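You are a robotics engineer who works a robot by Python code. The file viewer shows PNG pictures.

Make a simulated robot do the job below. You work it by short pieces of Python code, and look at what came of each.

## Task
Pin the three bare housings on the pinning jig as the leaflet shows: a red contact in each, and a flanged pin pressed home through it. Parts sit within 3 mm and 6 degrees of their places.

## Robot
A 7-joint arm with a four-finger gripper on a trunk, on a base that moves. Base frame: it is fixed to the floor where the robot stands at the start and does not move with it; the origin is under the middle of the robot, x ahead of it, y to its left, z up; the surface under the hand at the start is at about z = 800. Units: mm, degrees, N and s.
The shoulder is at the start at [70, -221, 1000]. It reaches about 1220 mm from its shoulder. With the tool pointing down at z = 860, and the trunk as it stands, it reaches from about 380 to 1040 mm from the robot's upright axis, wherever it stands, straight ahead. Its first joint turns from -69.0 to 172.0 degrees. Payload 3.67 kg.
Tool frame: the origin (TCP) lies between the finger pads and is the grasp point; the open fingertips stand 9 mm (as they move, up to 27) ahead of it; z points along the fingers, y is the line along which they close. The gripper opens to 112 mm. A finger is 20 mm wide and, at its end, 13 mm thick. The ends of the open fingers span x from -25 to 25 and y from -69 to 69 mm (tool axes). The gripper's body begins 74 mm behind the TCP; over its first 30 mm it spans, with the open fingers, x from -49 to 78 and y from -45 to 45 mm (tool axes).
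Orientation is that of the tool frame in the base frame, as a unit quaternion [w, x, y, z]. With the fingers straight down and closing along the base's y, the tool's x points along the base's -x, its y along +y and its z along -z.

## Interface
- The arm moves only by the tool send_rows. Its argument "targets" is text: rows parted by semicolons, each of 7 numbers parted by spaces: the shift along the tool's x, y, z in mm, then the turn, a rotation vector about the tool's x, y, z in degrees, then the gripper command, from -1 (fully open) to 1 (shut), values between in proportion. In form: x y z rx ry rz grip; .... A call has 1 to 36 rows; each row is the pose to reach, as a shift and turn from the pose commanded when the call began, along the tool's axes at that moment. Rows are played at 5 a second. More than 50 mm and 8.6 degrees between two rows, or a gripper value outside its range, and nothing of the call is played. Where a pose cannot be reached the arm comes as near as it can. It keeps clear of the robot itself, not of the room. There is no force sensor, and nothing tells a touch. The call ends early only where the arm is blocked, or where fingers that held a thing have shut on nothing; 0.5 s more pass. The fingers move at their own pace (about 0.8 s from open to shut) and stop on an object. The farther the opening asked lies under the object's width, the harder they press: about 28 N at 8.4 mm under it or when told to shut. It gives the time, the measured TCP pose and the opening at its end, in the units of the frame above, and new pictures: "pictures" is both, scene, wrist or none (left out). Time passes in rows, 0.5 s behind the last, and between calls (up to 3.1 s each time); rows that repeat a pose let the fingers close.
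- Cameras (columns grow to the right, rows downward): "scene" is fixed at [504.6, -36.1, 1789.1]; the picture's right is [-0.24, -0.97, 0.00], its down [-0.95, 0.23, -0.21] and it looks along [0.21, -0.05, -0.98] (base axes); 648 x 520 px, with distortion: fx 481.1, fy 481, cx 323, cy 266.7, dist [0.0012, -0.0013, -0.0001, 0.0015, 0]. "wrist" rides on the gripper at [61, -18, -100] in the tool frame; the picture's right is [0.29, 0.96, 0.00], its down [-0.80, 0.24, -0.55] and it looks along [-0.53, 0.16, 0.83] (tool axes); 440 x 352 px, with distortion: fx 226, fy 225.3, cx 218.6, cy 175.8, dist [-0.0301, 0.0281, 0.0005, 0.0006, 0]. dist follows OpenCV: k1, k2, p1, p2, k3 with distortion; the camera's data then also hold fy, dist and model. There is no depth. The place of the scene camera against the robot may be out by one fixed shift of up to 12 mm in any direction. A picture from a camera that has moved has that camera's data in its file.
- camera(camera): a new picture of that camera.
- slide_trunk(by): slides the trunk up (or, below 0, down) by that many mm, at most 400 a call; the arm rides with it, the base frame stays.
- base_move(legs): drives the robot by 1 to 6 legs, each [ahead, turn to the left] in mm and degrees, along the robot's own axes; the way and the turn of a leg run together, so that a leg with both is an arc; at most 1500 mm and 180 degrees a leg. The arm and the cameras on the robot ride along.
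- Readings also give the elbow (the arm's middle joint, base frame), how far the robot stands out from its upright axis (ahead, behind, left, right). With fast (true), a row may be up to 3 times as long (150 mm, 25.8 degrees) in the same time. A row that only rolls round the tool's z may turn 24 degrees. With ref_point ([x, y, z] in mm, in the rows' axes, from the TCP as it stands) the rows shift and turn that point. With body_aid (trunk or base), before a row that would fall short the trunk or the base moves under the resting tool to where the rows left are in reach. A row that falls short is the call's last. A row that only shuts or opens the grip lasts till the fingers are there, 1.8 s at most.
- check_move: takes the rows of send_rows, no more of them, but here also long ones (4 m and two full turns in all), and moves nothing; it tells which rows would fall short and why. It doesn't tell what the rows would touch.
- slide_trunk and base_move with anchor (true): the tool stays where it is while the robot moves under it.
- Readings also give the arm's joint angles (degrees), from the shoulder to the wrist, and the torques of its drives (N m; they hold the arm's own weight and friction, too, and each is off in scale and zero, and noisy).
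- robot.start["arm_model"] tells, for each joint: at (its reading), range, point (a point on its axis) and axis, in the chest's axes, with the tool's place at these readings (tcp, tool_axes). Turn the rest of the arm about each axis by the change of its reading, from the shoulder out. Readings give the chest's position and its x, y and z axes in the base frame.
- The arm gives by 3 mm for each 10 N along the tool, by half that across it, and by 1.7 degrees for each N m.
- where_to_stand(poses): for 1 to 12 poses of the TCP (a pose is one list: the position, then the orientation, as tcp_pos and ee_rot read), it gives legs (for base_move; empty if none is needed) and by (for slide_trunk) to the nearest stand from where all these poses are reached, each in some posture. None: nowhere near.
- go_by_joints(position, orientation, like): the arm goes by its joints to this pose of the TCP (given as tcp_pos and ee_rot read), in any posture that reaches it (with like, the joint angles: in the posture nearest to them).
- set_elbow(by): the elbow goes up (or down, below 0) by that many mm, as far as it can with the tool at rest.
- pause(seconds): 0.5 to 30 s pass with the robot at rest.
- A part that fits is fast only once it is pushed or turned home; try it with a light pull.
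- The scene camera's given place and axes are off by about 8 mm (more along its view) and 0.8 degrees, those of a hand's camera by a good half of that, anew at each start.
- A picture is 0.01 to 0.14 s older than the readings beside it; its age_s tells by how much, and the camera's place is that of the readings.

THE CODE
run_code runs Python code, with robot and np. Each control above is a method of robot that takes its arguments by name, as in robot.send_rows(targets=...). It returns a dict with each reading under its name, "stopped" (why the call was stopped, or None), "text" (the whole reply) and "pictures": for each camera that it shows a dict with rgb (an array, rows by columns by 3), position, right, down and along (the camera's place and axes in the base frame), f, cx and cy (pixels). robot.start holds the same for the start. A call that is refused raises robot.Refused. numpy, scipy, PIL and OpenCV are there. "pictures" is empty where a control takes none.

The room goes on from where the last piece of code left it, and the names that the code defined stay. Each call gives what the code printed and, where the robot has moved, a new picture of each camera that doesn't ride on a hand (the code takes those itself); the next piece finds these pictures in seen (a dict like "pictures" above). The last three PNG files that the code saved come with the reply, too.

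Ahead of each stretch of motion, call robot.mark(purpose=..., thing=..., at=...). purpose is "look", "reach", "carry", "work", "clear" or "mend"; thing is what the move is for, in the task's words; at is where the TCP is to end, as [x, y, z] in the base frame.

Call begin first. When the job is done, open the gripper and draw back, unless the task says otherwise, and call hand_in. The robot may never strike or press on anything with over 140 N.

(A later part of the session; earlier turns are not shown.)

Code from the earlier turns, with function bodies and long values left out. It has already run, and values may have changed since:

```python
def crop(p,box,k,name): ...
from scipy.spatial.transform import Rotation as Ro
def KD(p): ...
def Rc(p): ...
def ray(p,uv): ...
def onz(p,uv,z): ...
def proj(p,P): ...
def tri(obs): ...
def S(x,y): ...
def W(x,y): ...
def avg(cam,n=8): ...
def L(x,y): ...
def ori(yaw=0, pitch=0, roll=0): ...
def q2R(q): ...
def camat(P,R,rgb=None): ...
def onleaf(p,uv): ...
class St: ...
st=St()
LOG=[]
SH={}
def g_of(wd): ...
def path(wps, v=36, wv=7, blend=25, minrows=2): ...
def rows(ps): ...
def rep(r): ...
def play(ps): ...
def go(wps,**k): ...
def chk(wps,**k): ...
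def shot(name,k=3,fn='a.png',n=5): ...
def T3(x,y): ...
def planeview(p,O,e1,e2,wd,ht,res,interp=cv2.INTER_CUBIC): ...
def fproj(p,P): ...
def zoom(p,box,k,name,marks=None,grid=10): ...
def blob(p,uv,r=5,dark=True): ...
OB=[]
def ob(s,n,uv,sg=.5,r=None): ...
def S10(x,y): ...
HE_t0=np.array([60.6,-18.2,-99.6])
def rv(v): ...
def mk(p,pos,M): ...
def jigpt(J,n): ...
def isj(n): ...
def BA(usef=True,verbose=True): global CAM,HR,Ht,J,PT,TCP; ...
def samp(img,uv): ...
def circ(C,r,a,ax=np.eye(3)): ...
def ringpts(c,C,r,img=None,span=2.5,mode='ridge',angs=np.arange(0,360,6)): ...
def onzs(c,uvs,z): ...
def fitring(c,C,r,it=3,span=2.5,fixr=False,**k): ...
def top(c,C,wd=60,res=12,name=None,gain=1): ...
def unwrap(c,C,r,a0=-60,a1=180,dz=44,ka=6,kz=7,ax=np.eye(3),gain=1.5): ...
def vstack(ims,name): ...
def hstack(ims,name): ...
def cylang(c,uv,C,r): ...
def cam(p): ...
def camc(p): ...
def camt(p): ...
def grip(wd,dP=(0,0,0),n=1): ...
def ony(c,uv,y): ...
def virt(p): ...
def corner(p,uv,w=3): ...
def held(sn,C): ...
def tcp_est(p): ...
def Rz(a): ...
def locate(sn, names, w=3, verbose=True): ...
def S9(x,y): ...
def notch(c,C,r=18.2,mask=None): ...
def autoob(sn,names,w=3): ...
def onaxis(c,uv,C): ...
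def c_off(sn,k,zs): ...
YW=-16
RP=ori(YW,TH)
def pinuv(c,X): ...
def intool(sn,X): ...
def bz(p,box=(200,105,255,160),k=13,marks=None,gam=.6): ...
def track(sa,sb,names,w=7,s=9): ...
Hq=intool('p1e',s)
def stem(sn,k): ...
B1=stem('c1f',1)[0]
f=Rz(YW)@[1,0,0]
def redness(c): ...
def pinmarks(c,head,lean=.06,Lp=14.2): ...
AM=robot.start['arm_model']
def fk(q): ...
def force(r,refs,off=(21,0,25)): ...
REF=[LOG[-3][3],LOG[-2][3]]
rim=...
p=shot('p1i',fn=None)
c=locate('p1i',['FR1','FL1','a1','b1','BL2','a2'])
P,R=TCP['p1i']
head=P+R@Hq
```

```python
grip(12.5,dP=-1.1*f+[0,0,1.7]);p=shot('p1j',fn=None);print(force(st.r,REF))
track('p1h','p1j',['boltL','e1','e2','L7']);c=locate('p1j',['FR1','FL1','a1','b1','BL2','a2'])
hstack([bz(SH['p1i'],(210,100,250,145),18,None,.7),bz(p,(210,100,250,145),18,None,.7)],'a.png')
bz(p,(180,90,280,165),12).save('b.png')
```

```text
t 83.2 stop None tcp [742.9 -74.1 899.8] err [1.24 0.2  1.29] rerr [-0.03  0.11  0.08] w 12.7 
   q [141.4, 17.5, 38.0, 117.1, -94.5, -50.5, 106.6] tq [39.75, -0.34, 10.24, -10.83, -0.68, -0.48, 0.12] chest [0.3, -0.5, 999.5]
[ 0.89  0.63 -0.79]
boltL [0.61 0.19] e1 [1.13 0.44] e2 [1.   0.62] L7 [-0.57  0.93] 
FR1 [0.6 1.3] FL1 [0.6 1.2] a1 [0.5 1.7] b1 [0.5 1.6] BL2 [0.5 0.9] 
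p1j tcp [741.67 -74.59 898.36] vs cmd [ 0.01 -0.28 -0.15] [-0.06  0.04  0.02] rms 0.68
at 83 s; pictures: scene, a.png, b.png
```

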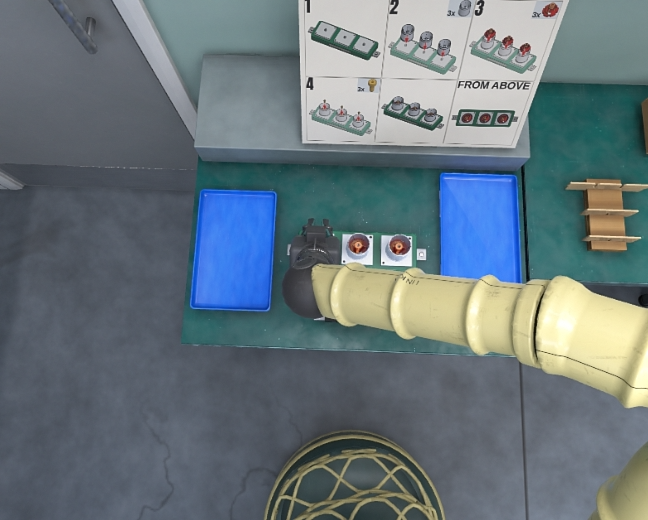

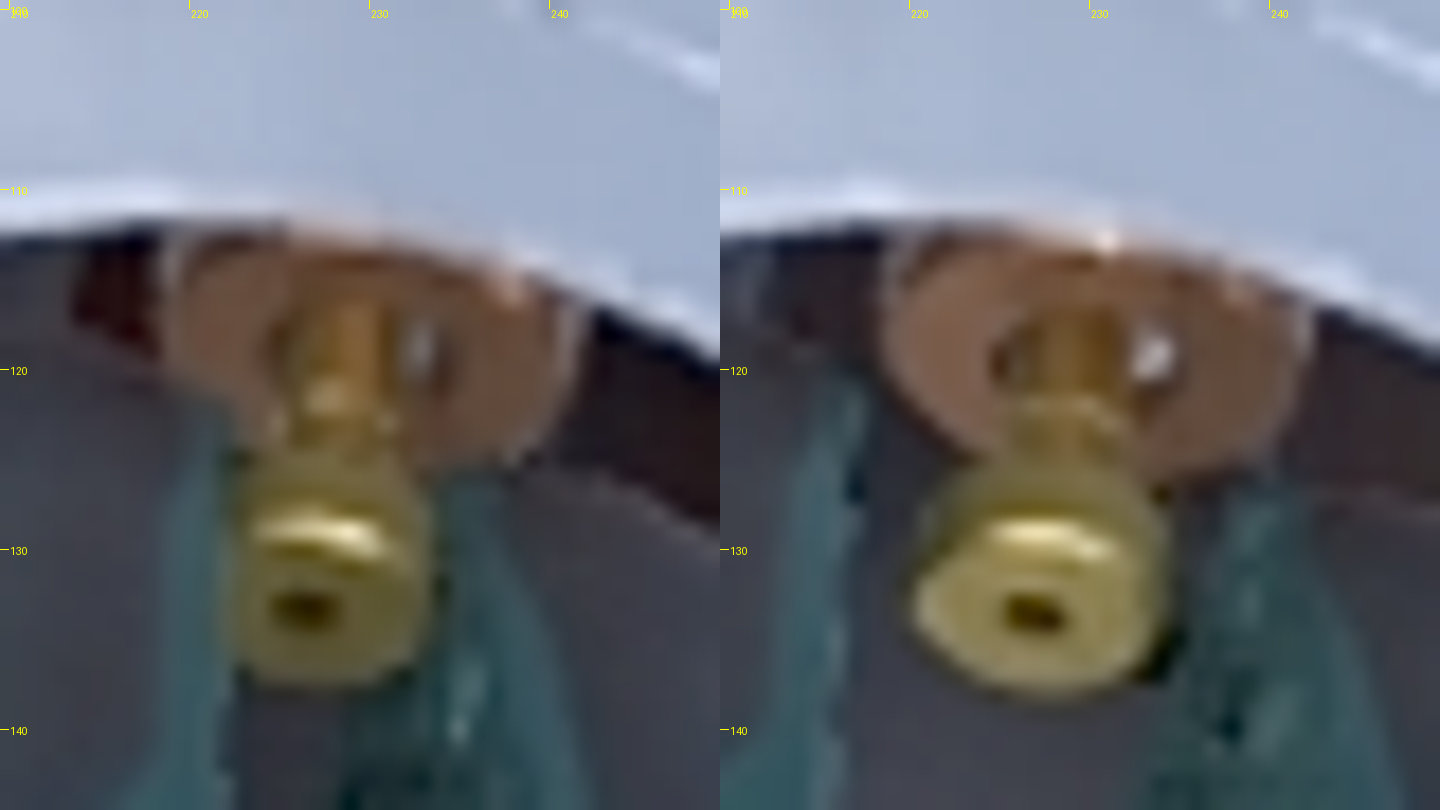

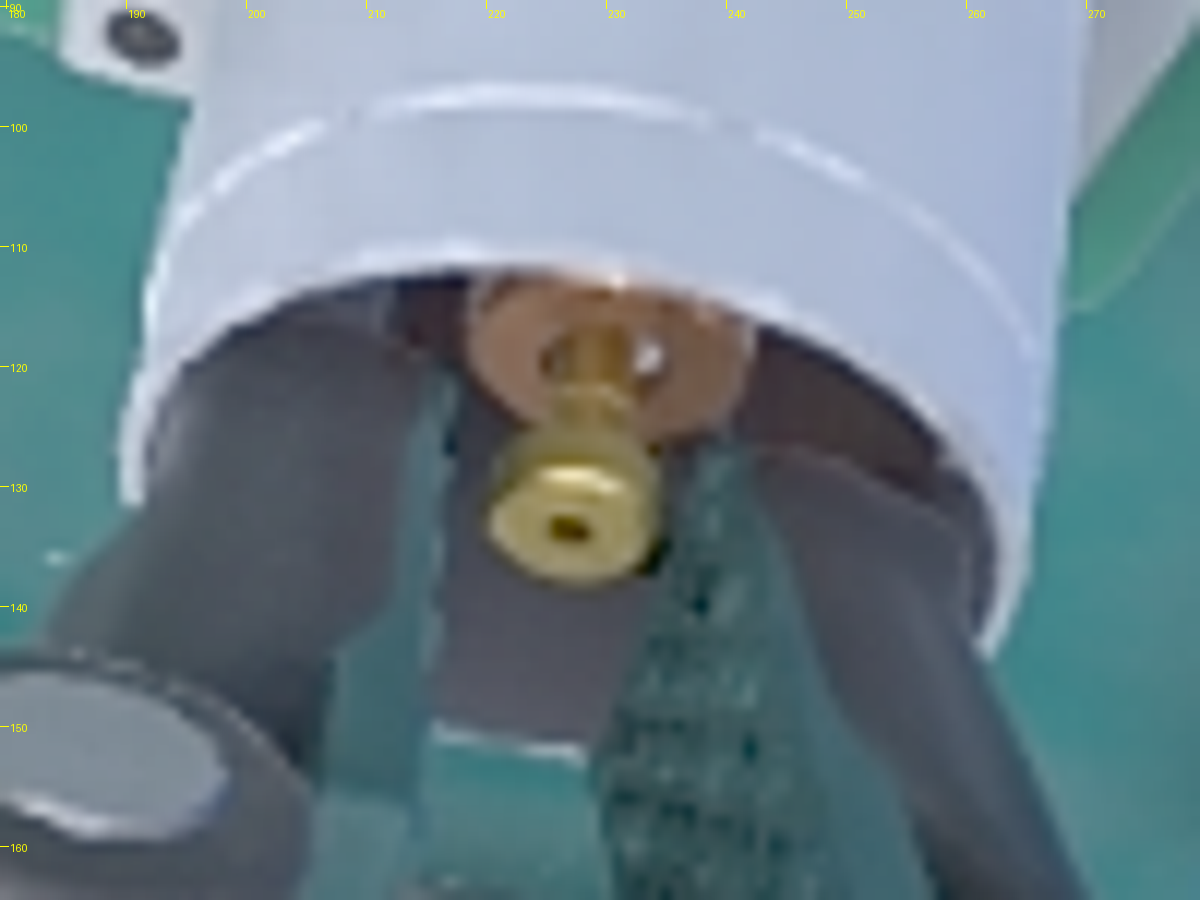

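```python
uv=blob(p,(227,133.6),2.6);H1=onz(c,uv,870.1);print(H1)
CORN=np.array([24.3,0,25.0])
ctr=(H1+B1)/2+.3*f
t=np.array([ctr[0],ctr[1],870.1])-RP@CORN;print(t,st.P)
robot.mark(purpose='work',thing='flanged pin',at=list(t-[0,0,8]))
go([(st.P+[0,0,7],None,None,5),(t+[0,0,3.5],None,None,5)])
grip(0);p=shot('p1k',fn=None);REF=[LOG[-1][3],LOG[-2][3]]
track('p1f','p1k',['boltL','e1','e2','L7']);c=locate('p1k',['FL1','a1','b1','BL2','a2'])
P,R=TCP['p1k'];print(P+R@CORN)
bz(p,(180,80,280,155),12).save('b.png')
```

```text
[736.51 -72.85 870.1 ]
[742.67 -74.38 904.52] [741.66 -74.3  898.51]
t 84.4 stop None tcp [741.7 -74.3 908. ] err [-0.97  0.08 -0.02] rerr [-0.03  0.11  0.08] w 12.7 
   q [142.0, 17.6, 38.2, 116.8, -93.3, -50.7, 105.5] tq [38.67, 0.38, 10.66, -11.41, -0.62, -0.54, 0.13] chest [0.1, -0.6, 999.5]
t 85.0 stop None tcp [741.9 -74.5 907.8] err [-0.77 -0.12 -0.22] rerr [-0.03  0.11  0.08] w 0.0 
   q [142.0, 17.7, 38.2, 116.8, -93.4, -50.6, 105.4] tq [38.35, 0.82, 10.4, -11.97, -0.73, -0.42, 0.07] chest [0.2, -0.5, 999.5]
boltL [ 1.08 -1.25] e1 [ 1.42 -1.39] e2 [ 1.28 -1.39] L7 [ 0.62 -0.26] 
FL1 [0.6 0.9] a1 [0.4 1.4] b1 [0.3 0.9] BL2 [0.4 0.2] 
p1k tcp [742.44 -74.59 907.55] vs cmd [-0.23 -0.21 -0.46] [-0.06  0.    0.04] rms 0.56
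[737.09 -73.09 873.13]
at 85 s; pictures: scene, b.png
```

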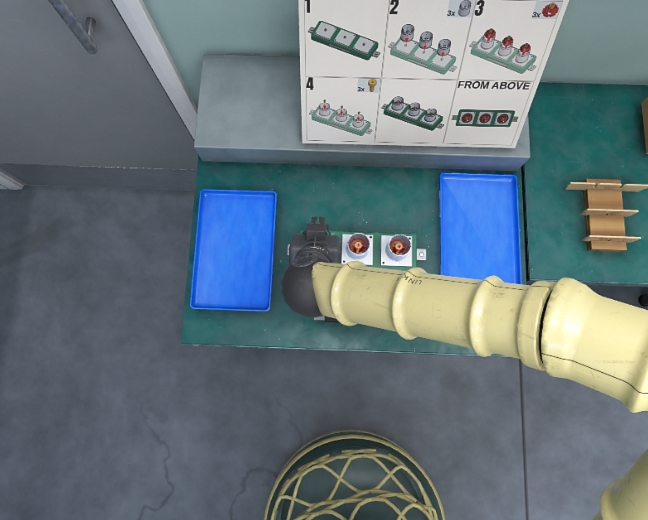

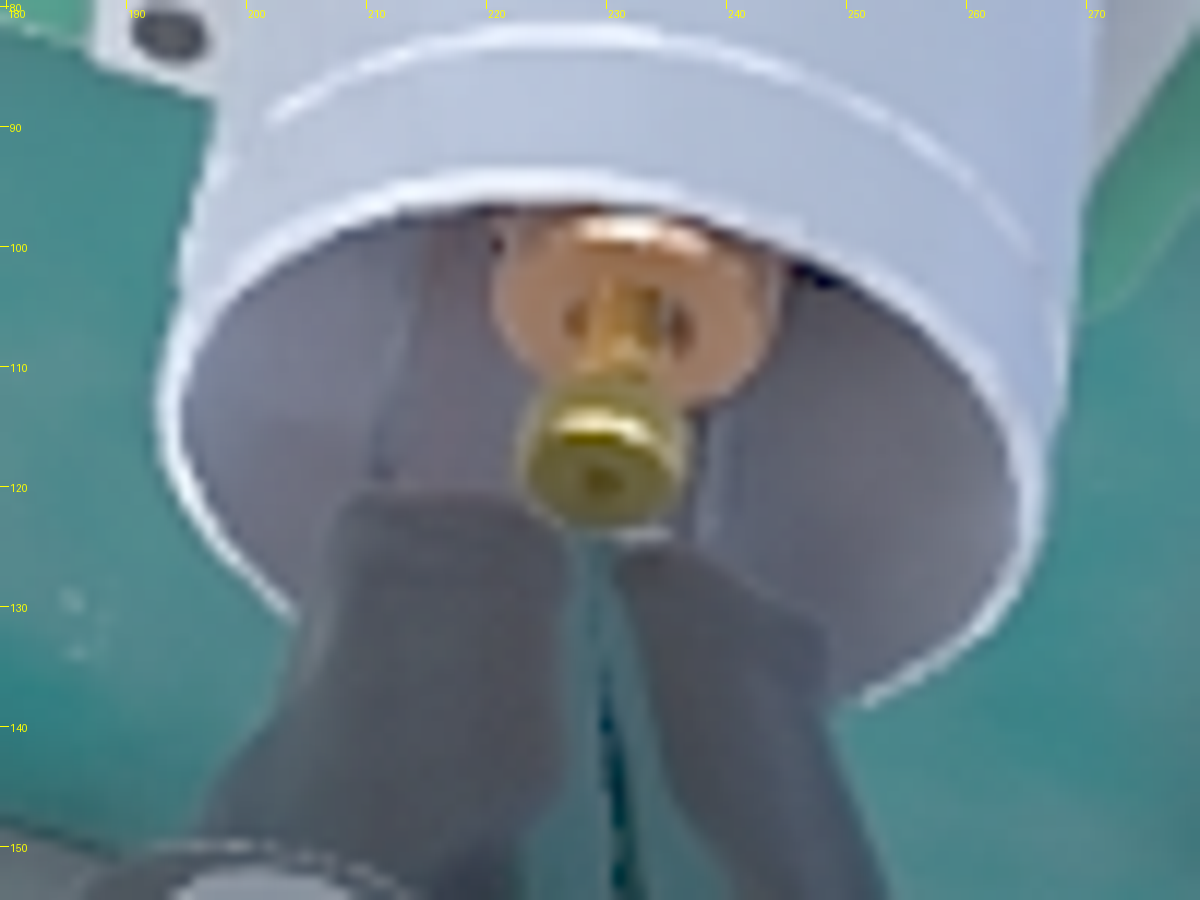

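```python
def look1(sn,prev,names=('FR1','FL1','a1','b1','BL2','a2'),tr=('boltL','e1','e2','L7')):
    p=shot(sn,fn=None);print('F',force(st.r,REF));track(prev,sn,tr);c=locate(sn,list(names));P,R=TCP[sn];print('corner',P+R@CORN);return p
go([(t+[0,.1,0],None,None,4),(t+1.3*f+[0,.1,-6.5],None,None,3)]);p=look1('p1l','p1h')
bz(p,(180,85,280,160),12).save('b.png')
```

```text
t 86.3 stop None tcp [744.3 -73.9 903.7] err [0.38 0.73 5.68] rerr [ 0.15  0.08 -0.1 ] w 0.0 
   q [141.2, 17.6, 38.3, 116.7, -94.4, -50.7, 106.4] tq [31.08, -1.58, 7.04, -6.06, 0.56, 0.06, 0.05] chest [-0.6, -0.9, 1000.3]
F [ 1.36 -0.15 11.64]
boltL [ 0.57 -6.87] e1 [ 0.9  -7.09] e2 [ 0.76 -6.04] L7 [-0.58 -2.42] 
FL1 [-1.2 -3. ] a1 [-1.3 -2.3] b1 [-0.7 -1.1] BL2 [-0.1 -2.7] 
p1l tcp [744.14 -73.76 901.71] vs cmd [0.22 0.88 3.69] [ 0.07 -0.04 -0.09] rms 1.21
corner [738.82 -72.17 867.29]
at 86 s; pictures: scene, b.png
```

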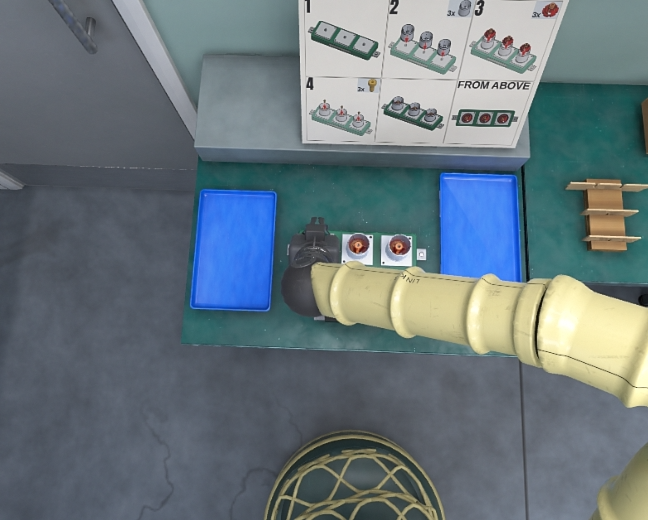

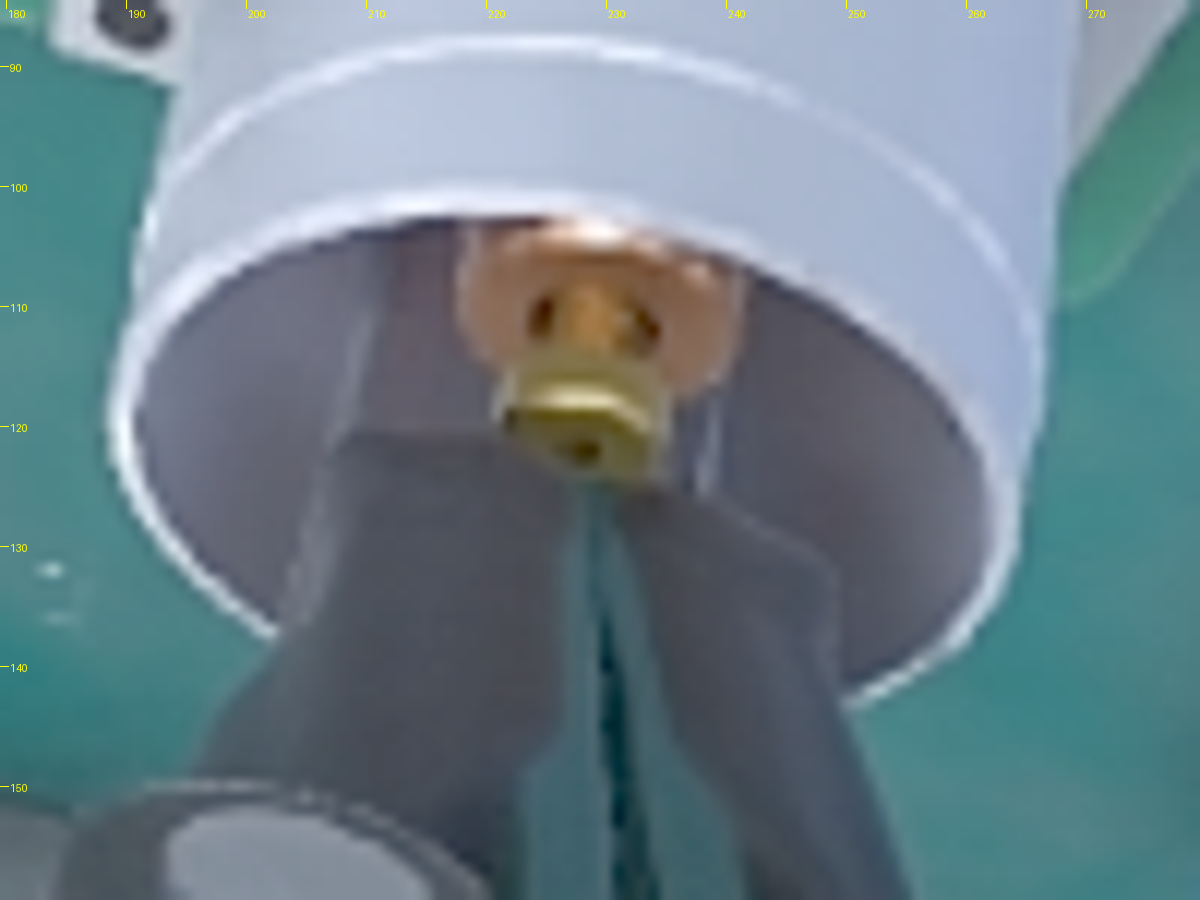

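```python
go([(t-.2*f+[0,-.4,-14.5],None,None,3)]);p=look1('p1m','p1l')
bz(p,(180,85,280,160),12).save('b.png')
```

```text
t 87.4 stop None tcp [744.5 -72.9 898.2] err [2.02 1.82 8.18] rerr [-0.   -0.52  0.11] w 0.0 
   q [141.0, 17.3, 37.9, 117.0, -95.5, -50.4, 107.5] tq [24.82, -1.92, 5.43, -2.98, 1.55, 0.26, 0.06] chest [-0.8, -0.8, 1000.3]
F [ 2.74  0.67 19.48]
boltL [0.46 5.36] e1 [0.7  5.32] e2 [0.5  4.94] L7 [-1.01  2.51] 
FR1 [-0. -0.] FL1 [0. 0.] a1 [-0.2 -5.7] b1 [-1.7  1.4] BL2 [-0.  0.] a2 [ 1.5 -5.6] 
p1m tcp [743.   -74.35 893.36] vs cmd [0.53 0.37 3.34] [ 0.09 -0.3  -0.04] rms 3.89
corner [737.83 -72.76 858.92]
at 87 s; pictures: scene, b.png
```

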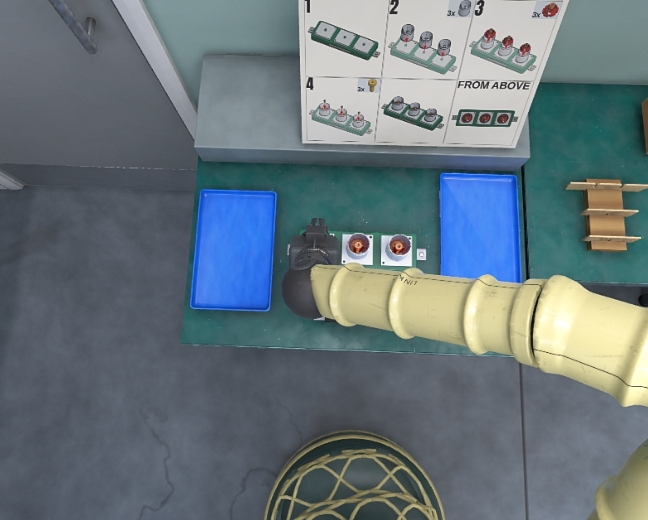

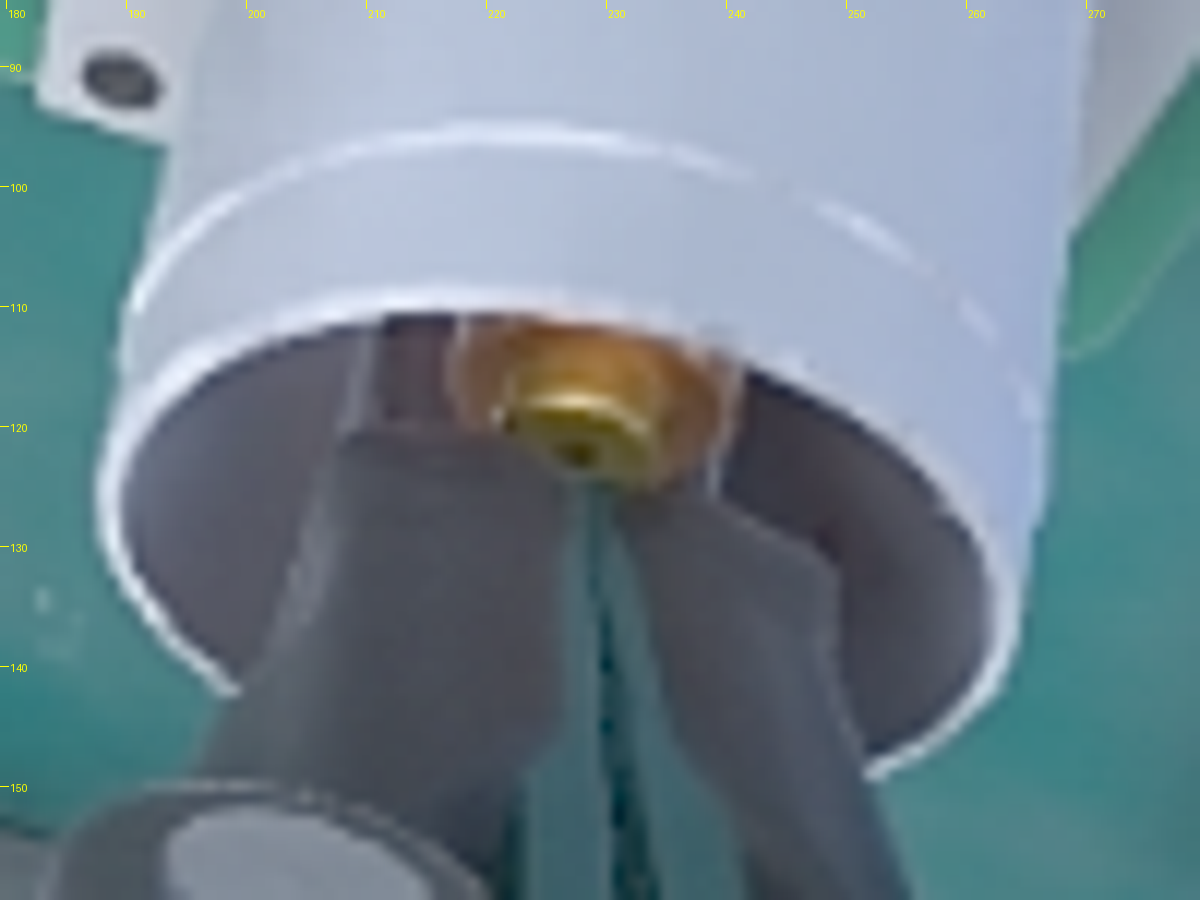

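```python
def tcp_est(p):
    Pr=.5*(p['P']+p['position']-p['R']@HE_t0)
    if np.linalg.norm(Pr-p['Pc'])>2.8: return Pr-[0,0,.5],p['R']
    return .4*Pr+.6*p['Pc'],Ro.from_matrix([p['R'],p['Rcmd'],p['Rcmd']]).mean().as_matrix()
OB[:]=[o for o in OB if not(o[0] in('p1l','p1m') and isj(o[1]))]
for sn in('p1l','p1m'):
    locate(sn,['FR1','FL1','a1','b1','BL2','a2']);P,R=TCP[sn];print('corner',P+R@CORN)
go([(t-.7*f+[0,-.7,-20.5],None,None,3)]);p=look1('p1n','p1m')
hstack([bz(SH['p1m'],(205,100,250,140),16,None,.7),bz(p,(205,100,250,140),16,None,.7)],'a.png')
```

```text
FL1 [-0.7  0.8] a1 [-0.9  1.4] b1 [-0.7  0.7] BL2 [-0.5 -0.1] 
p1l tcp [743.94 -73.86 902.23] vs cmd [0.02 0.78 4.21] [ 0.1   0.02 -0.08] rms 0.74
corner [738.58 -72.25 867.82]
FR1 [0.4 1.6] FL1 [-0.   1.4] a1 [-0.1  2. ] b1 [0.3 1.3] BL2 [0.5 0.7] 
p1m tcp [743.43 -73.86 897.21] vs cmd [0.95 0.86 7.19] [-0.07 -0.52  0.1 ] rms 0.64
corner [738.39 -72.38 862.74]
t 88.3 stop None tcp [744.3 -73.  898.1] err [ 2.3   1.88 14.08] rerr [ 0.09 -0.64  0.15] w 0.0 
   q [141.0, 17.3, 37.8, 117.1, -95.9, -50.2, 107.9] tq [16.53, -5.32, 3.07, 3.56, 3.1, 1.29, 0.12] chest [-0.1, -1.3, 1000.5]
F [ 6.06 -0.8  31.82]
boltL [ 0.11 -0.44] e1 [ 0.27 -0.31] e2 [ 0.  -0.5] L7 [ 0.26 -0.04] 
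FL1 [0.  1.8] a1 [0.  2.5] b1 [0.3 1.8] BL2 [0.5 1.2] 
p1n tcp [743.35 -73.93 897.05] vs cmd [ 1.36  0.95 13.03] [ 0.05 -0.69  0.09] rms 0.72
corner [738.41 -72.38 862.57]
at 88 s; pictures: scene, a.png
```

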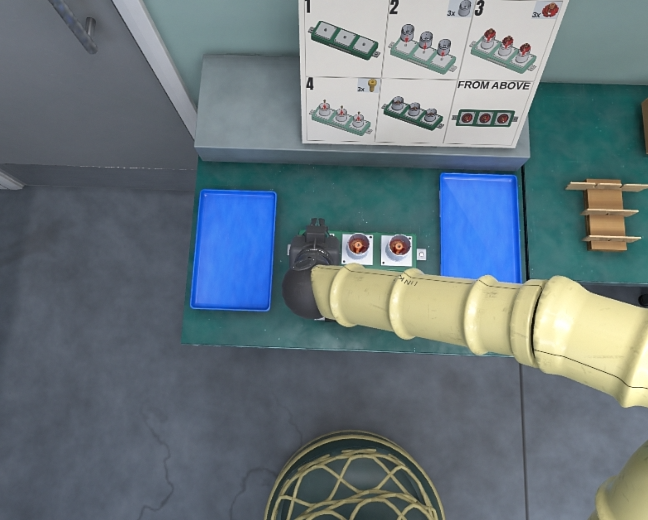

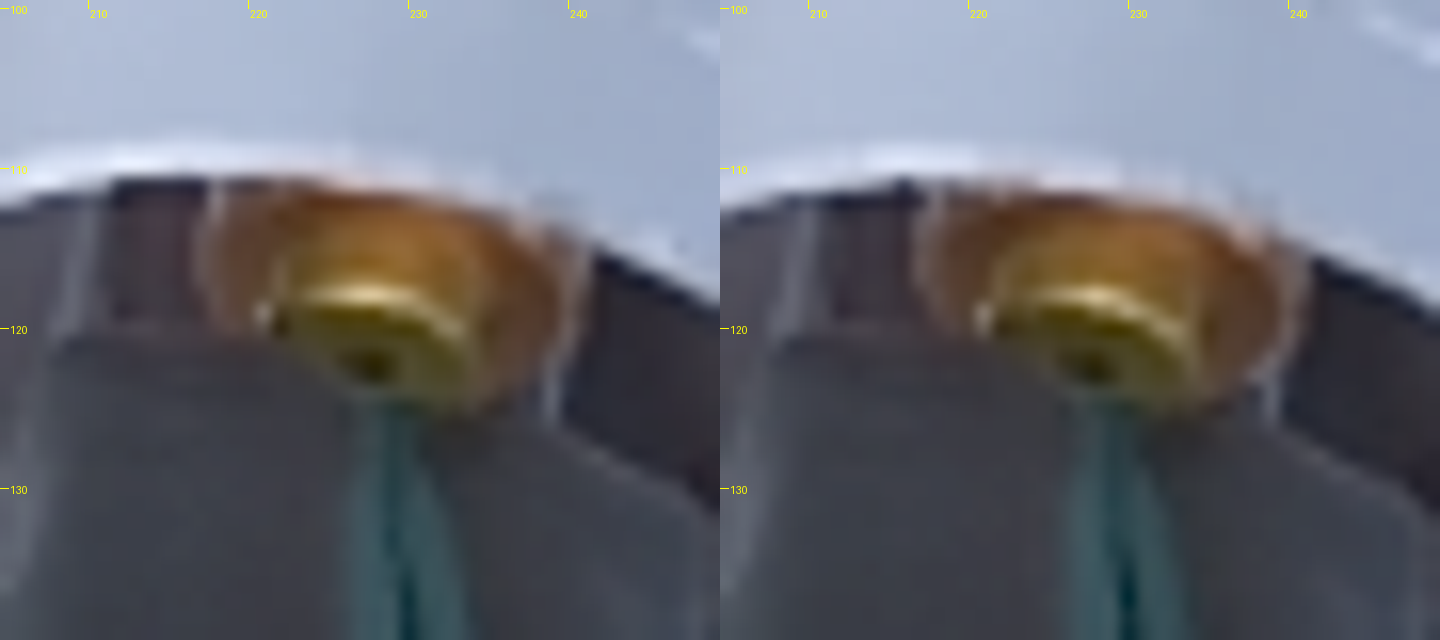

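```python
robot.mark(purpose='clear',thing='flanged pin',at=list(t+[0,0,8]))
go([(t+[0,0,8],None,None,10)]);p=look1('p1o','p1k',('FL1','a1','b1','BL2','a2'))
c=CAM['p1o']
rim=fitring(c,jigpt(J,'o1')+[.7,.5,43.1],21,span=1.5,angs=np.arange(10,320,4));print(rim[:3])
hstack([bz(SH['p1k'],(212,92,252,132),18,None,.8),bz(p,(212,85,252,125),18,None,.8)],'a.png')
hstack([bz(SH['p1b'],(142,92,174,124),22,None,.6),bz(SH['p1b'],(68,72,100,104),22,None,.6)],'b.png')
```

```text
t 90.2 stop None tcp [745.3 -77.  912.9] err [ 2.63 -2.62  0.38] rerr [-0.08  0.01  0.19] w 0.0 
   q [142.2, 18.0, 38.4, 116.7, -93.0, -50.9, 104.8] tq [38.41, -0.56, 10.32, -11.61, -0.76, -0.44, 0.08] chest [-0.2, -0.2, 997.8]
F [-0.59 -0.29  0.48]
boltL [ 2.23 -5.29] e1 [ 2.17 -5.28] e2 [ 1.92 -4.97] L7 [ 2.06 -3.26] 
FL1 [1.6 0.9] a1 [1.5 1.6] b1 [1.2 1.2] BL2 [1.4 0.8] 
p1o tcp [743.02 -75.92 912.23] vs cmd [ 0.35 -1.55 -0.29] [-0.06 -0.02  0.03] rms 0.58
corner [737.68 -74.42 877.81]
(array([736.88, -72.96, 869.79]), np.float64(20.9643889758308), np.float64(0.07368660867312116))
at 90 s; pictures: scene, a.png, b.png
```

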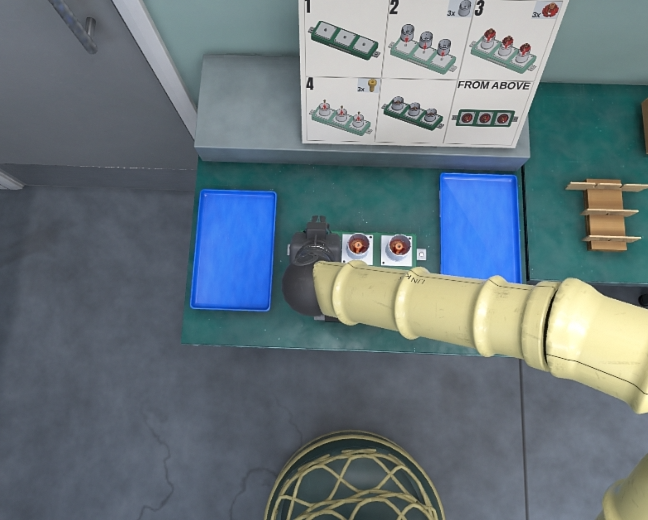

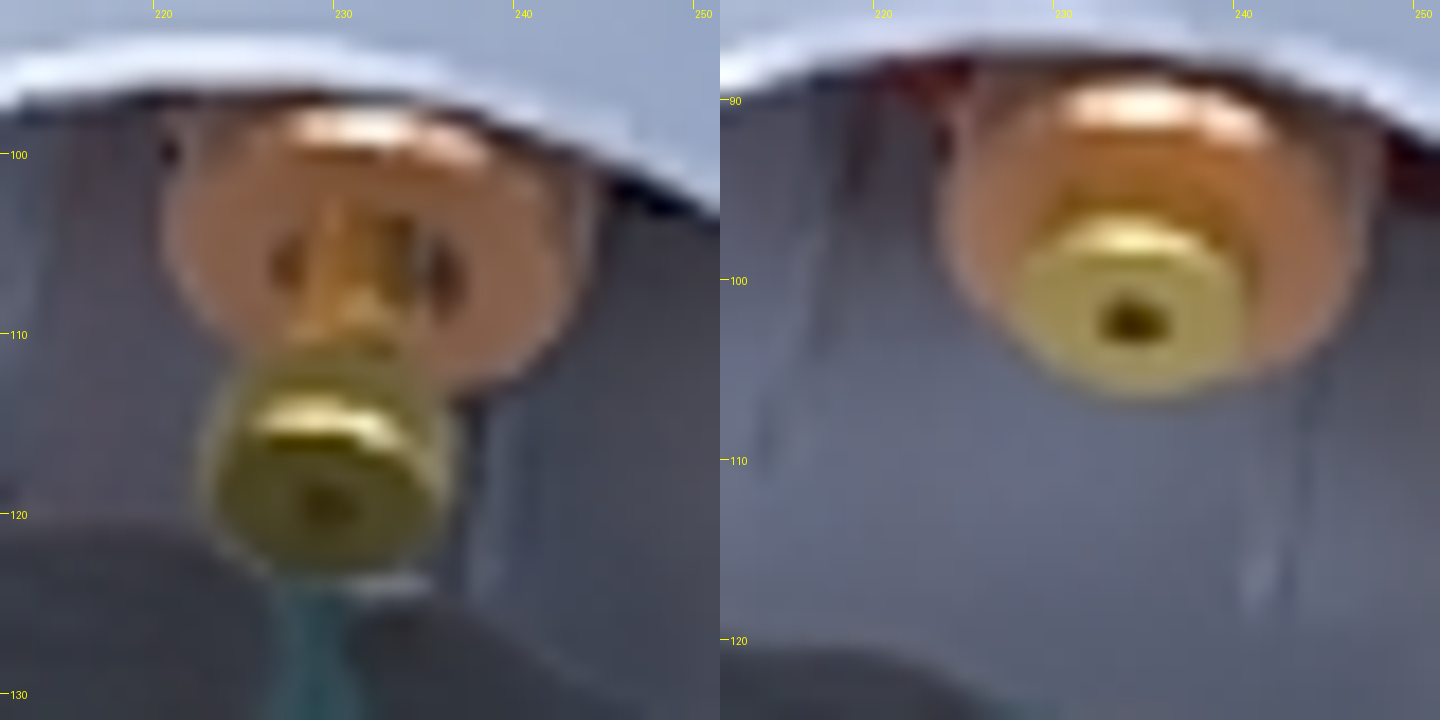

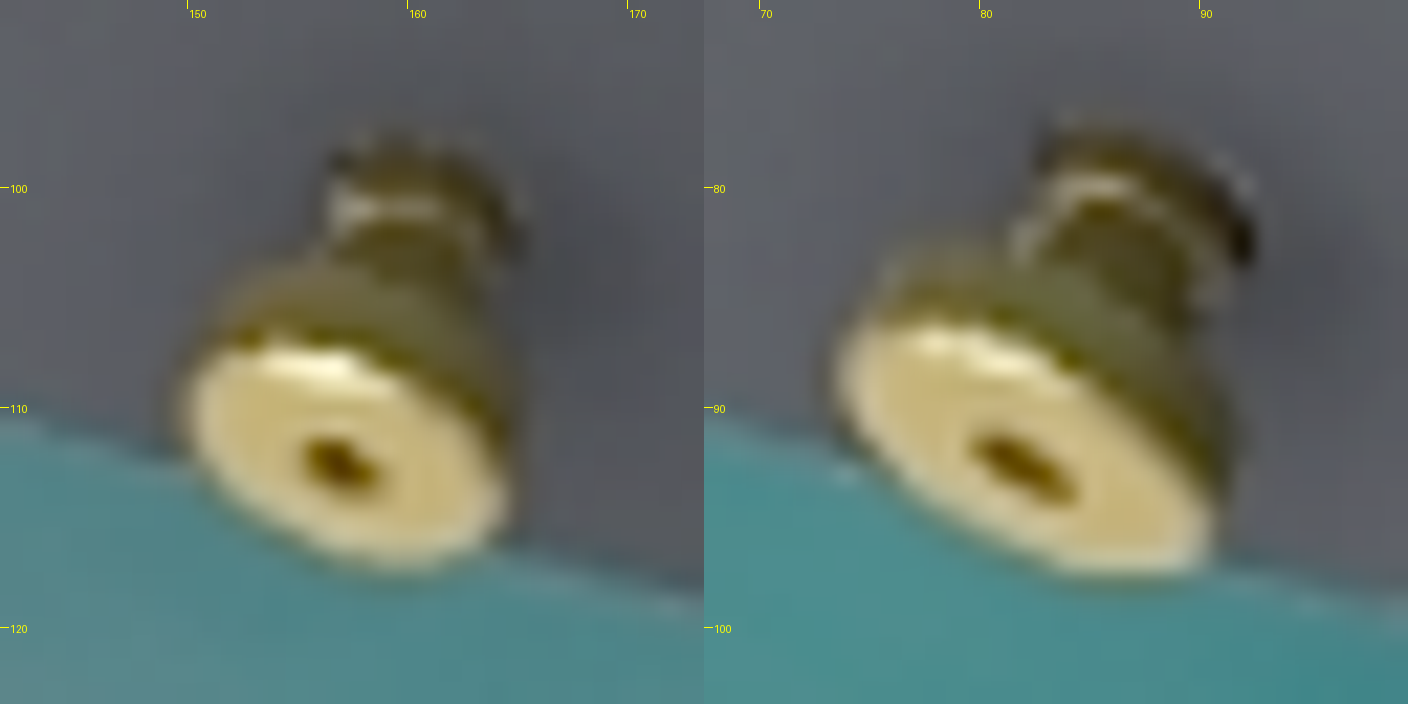

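```python
def edgez(c,C,uv,r=4):
    d=c['position']-C;d[2]=0;d/=np.linalg.norm(d);return onaxis(c,uv,C+r*d)[2]
Hk=onaxis(CAM['p1k'],(229.5,119.7),H1);print('head thick',Hk[2]-edgez(CAM['p1k'],Hk,(230.7,110.4)))
Hk=onaxis(CAM['p1b'],(157,112.6),PT['pin2']);print('head thick',Hk[2]-edgez(CAM['p1b'],Hk,(158.8,104.2)))
ax=rim[0]
fs=fitring(c,[ax[0],ax[1],859.3],7,span=2,img=redness(c),mode='fall',angs=np.r_[np.arange(-110,-35,5),np.arange(20,90,5)]);print(fs[:3])
zt=onaxis(c,fproj(c,fs[0])[0],ax)[2];zh=onaxis(c,blob(p,(234.5,102.4),2.5),ax)[2];print(zt,zh,zh-zt)
Hp=np.array([20.3,0,21.3])
t2=PT['pin2']-RP@Hp
robot.mark(purpose='reach',thing='flanged pin',at=list(t2))
go([(st.P+[-3,0,10],None,None,12),(t2+[18,0,62],None,g_of(21),28),(t2+[0,0,14],None,None,18),(t2,None,None,8)]);p=shot('p2a')
```

```text
head thick 3.516051843113587
head thick 2.859056660656165
(array([736.19, -72.7 , 859.3 ]), np.float64(6.738735219483569), np.float64(0.07052338088929622))
858.6658226044938 862.0287211202657 3.362898515771917
t 92.9 stop None tcp [ 594.6 -114.5  854.6] err [ 0.07 -0.21  0.16] rerr [ 0.08 -0.16 -0.  ] w 22.0 
   q [145.5, 21.4, 36.1, 138.0, -107.7, -53.6, 126.2] tq [31.44, -1.99, 7.99, -8.25, -0.62, -0.79, 0.13] chest [-0.2, -0.1, 997.5]
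at 93 s; pictures: scene, a.png
```

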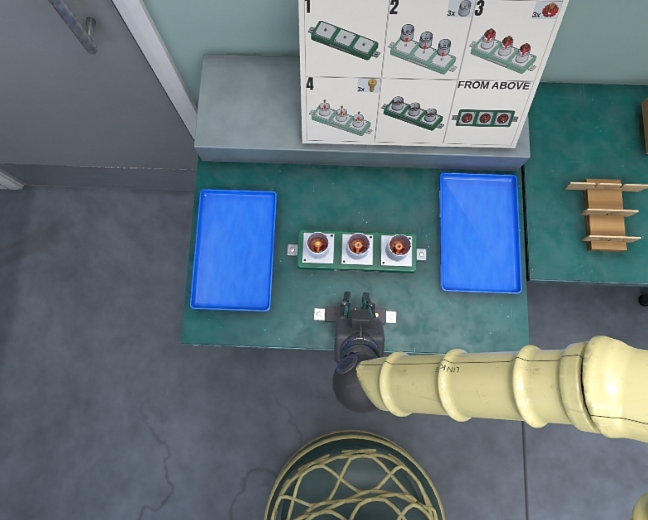

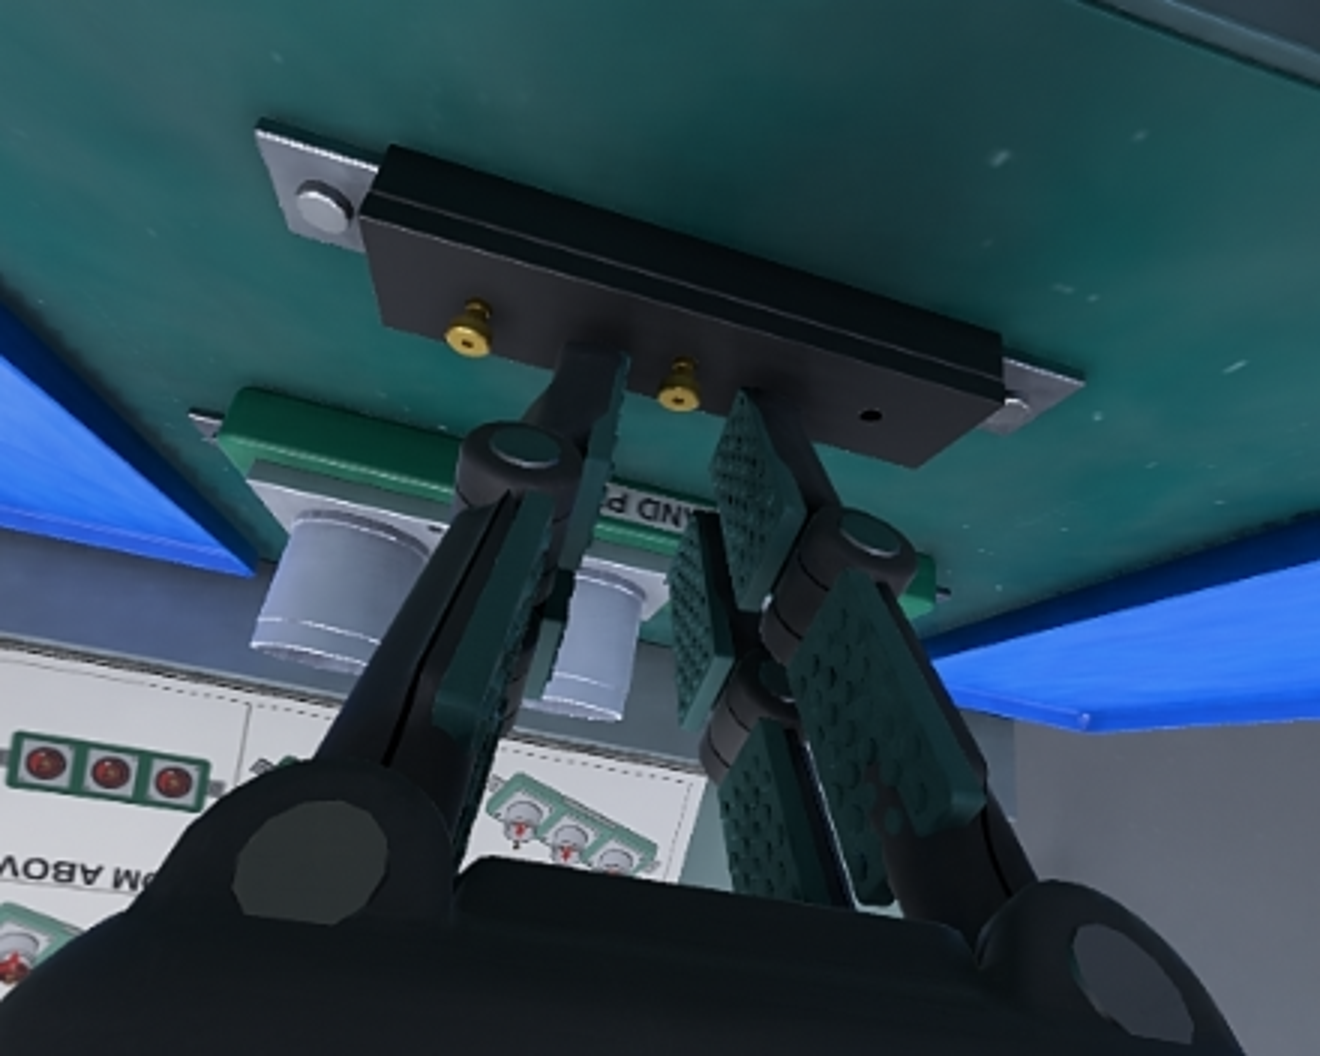

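```python
ob('p2a','pin3',T3(467,343),.25,2.5);ob('p2a','pin2',T3(678,400),.25,2.4)
for n,uv in [('rBR',(383,324)),('rFR',(360,215)),('rFL',(1004,403)),('tFL',(1087,381)),('tBL',(1005,434)),('FR3',(246,477))]: ob('p2a',n,T3(*uv))
c=locate('p2a',[]);s=onz(c,blob(p,T3(678,400),2.4),PT['pin2'][2]);q=intool('p2a',s);print(q)
if q[2]<22.2 and abs(q[1])<1 and 19<q[0]<21.5:
    grip(1.5);p=shot('p2b',fn=None)
    track('p2a','p2b',['pin3','rBR','rFR','rFL','tFL','tBL','FR3']);c=locate('p2b',[])
    uv=blob(p,(226.4,133.2),2.6);s=onz(c,uv,PT['pin2'][2]);Hq=intool('p2b',s);lean=-(s-PT['pin2'])@Rz(YW);print(lean,Hq)
hstack([bz(SH['p2a']),bz(p)],'a.png')
```

```text
p2a tcp [ 594.88 -113.91  854.22] vs cmd [ 0.35  0.38 -0.22] [-0.12 -0.11 -0.03] rms 0.93
[20.29 -0.41 21.03]
t 93.7 stop None tcp [ 594.6 -115.   854.3] err [ 0.07 -0.71 -0.14] rerr [ 0.08 -0.16 -0.  ] w 7.8 
   q [145.5, 21.4, 36.0, 138.0, -107.7, -53.6, 126.2] tq [31.88, -2.05, 8.82, -7.98, -0.61, -0.79, 0.1] chest [-0.3, -0.2, 997.5]
pin3 [0.82 0.44] rBR [0.87 0.21] rFR [0.91 0.57] rFL [0.75 0.47] tFL [0.84 0.43] tBL [0.87 0.36] FR3 [0.11 0.22] 
p2b tcp [ 594.84 -114.46  854.08] vs cmd [ 0.31 -0.17 -0.36] [-0.1  -0.11 -0.  ] rms 0.98
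[-0.09 -0.04  0.  ] [20.35  0.15 20.81]
at 94 s; pictures: scene, a.png
```

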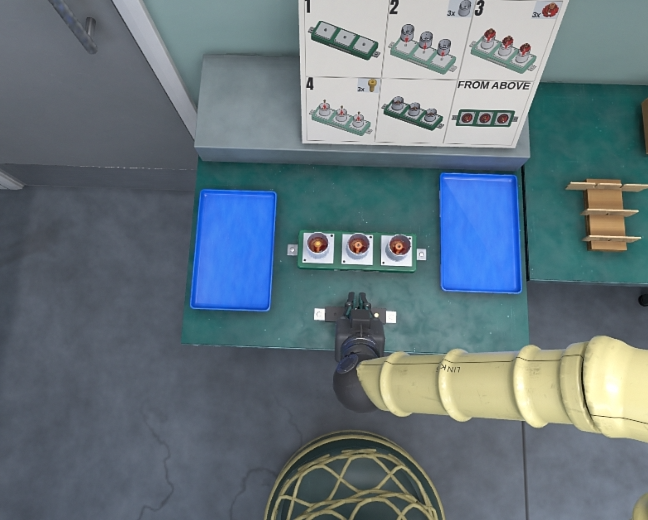

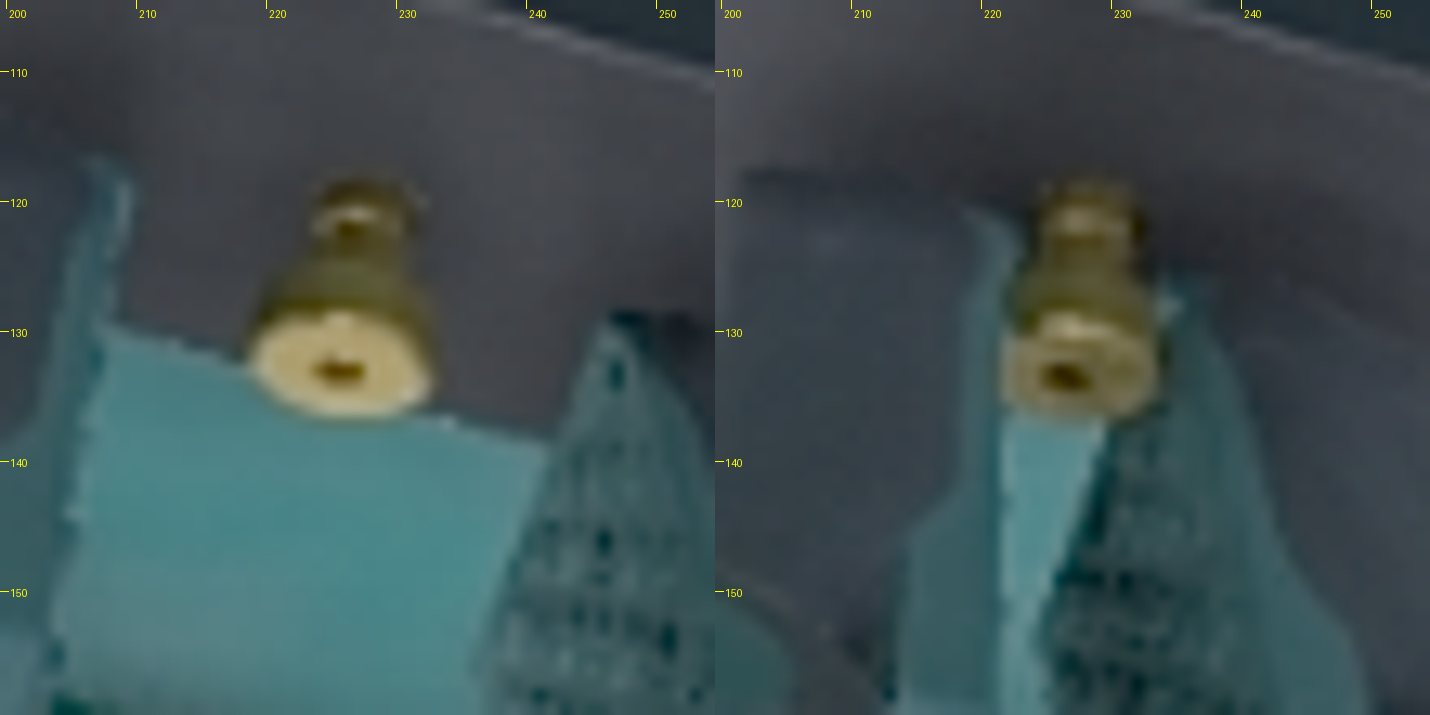

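```python
B2=np.array([715.65,-148.4,859.2])
t=B2+[0,0,16]-RP@Hq
robot.mark(purpose='carry',thing='flanged pin',at=list(t-[0,0,5]))
go([(st.P+[0,0,14],None,None,7),(st.P+[15,-4,68],None,None,26),(t+[0,0,21],None,None,26),(t,None,None,9)]);p=shot('p2c');REF=[st.r]
N2=['FR2','FL2','a2','b2','BL3','FR1','a1','FL1','b1','a3']
c=locate('p2c',['FL2','a2','b2','BL3','FR1','a1','FL1','b1'])
def pinview(sn,B,lean=0):
    c=CAM[sn];p=SH[sn];P,R=TCP[sn];head=P+R@Hq;print('head',head,'to bore',(B-head)@Rz(YW))
    hstack([bz(p,(210,97,250,142),18,None,.8),bz(p,(210,97,250,142),18,np.r_[pinmarks(c,head,lean),fproj(c,circ(B,7,np.arange(0,360,15))),fproj(c,B)],.8)],'b.png')
pinview('p2c',B2)
```

```text
t 96.8 stop None tcp [ 720.6 -150.   903.1] err [ 0.44 -0.15 -0.82] rerr [ 0.08 -0.16 -0.  ] w 7.8 
   q [145.3, 24.7, 33.2, 122.6, -98.5, -49.2, 105.0] tq [36.83, -5.46, 10.9, -11.08, -0.67, -0.52, 0.08] chest [-0.2, -0.2, 998.2]
FL2 [ 0.8 -0.1] a2 [0.7 0.5] b2 [0.3 0.4] BL3 [ 0.5 -0.1] FR1 [ 0.6 -0.5] a1 [0.4 0.7] FL1 [1.6 0.1] b1 [0.4 0.5] 
p2c tcp [ 720.58 -150.27  903.38] vs cmd [ 0.42 -0.42 -0.54] [-0.   -0.02  0.03] rms 0.88
head [ 716.08 -148.82  874.66] to bore [ -0.53   0.28 -15.46]
at 97 s; pictures: scene, a.png, b.png
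```

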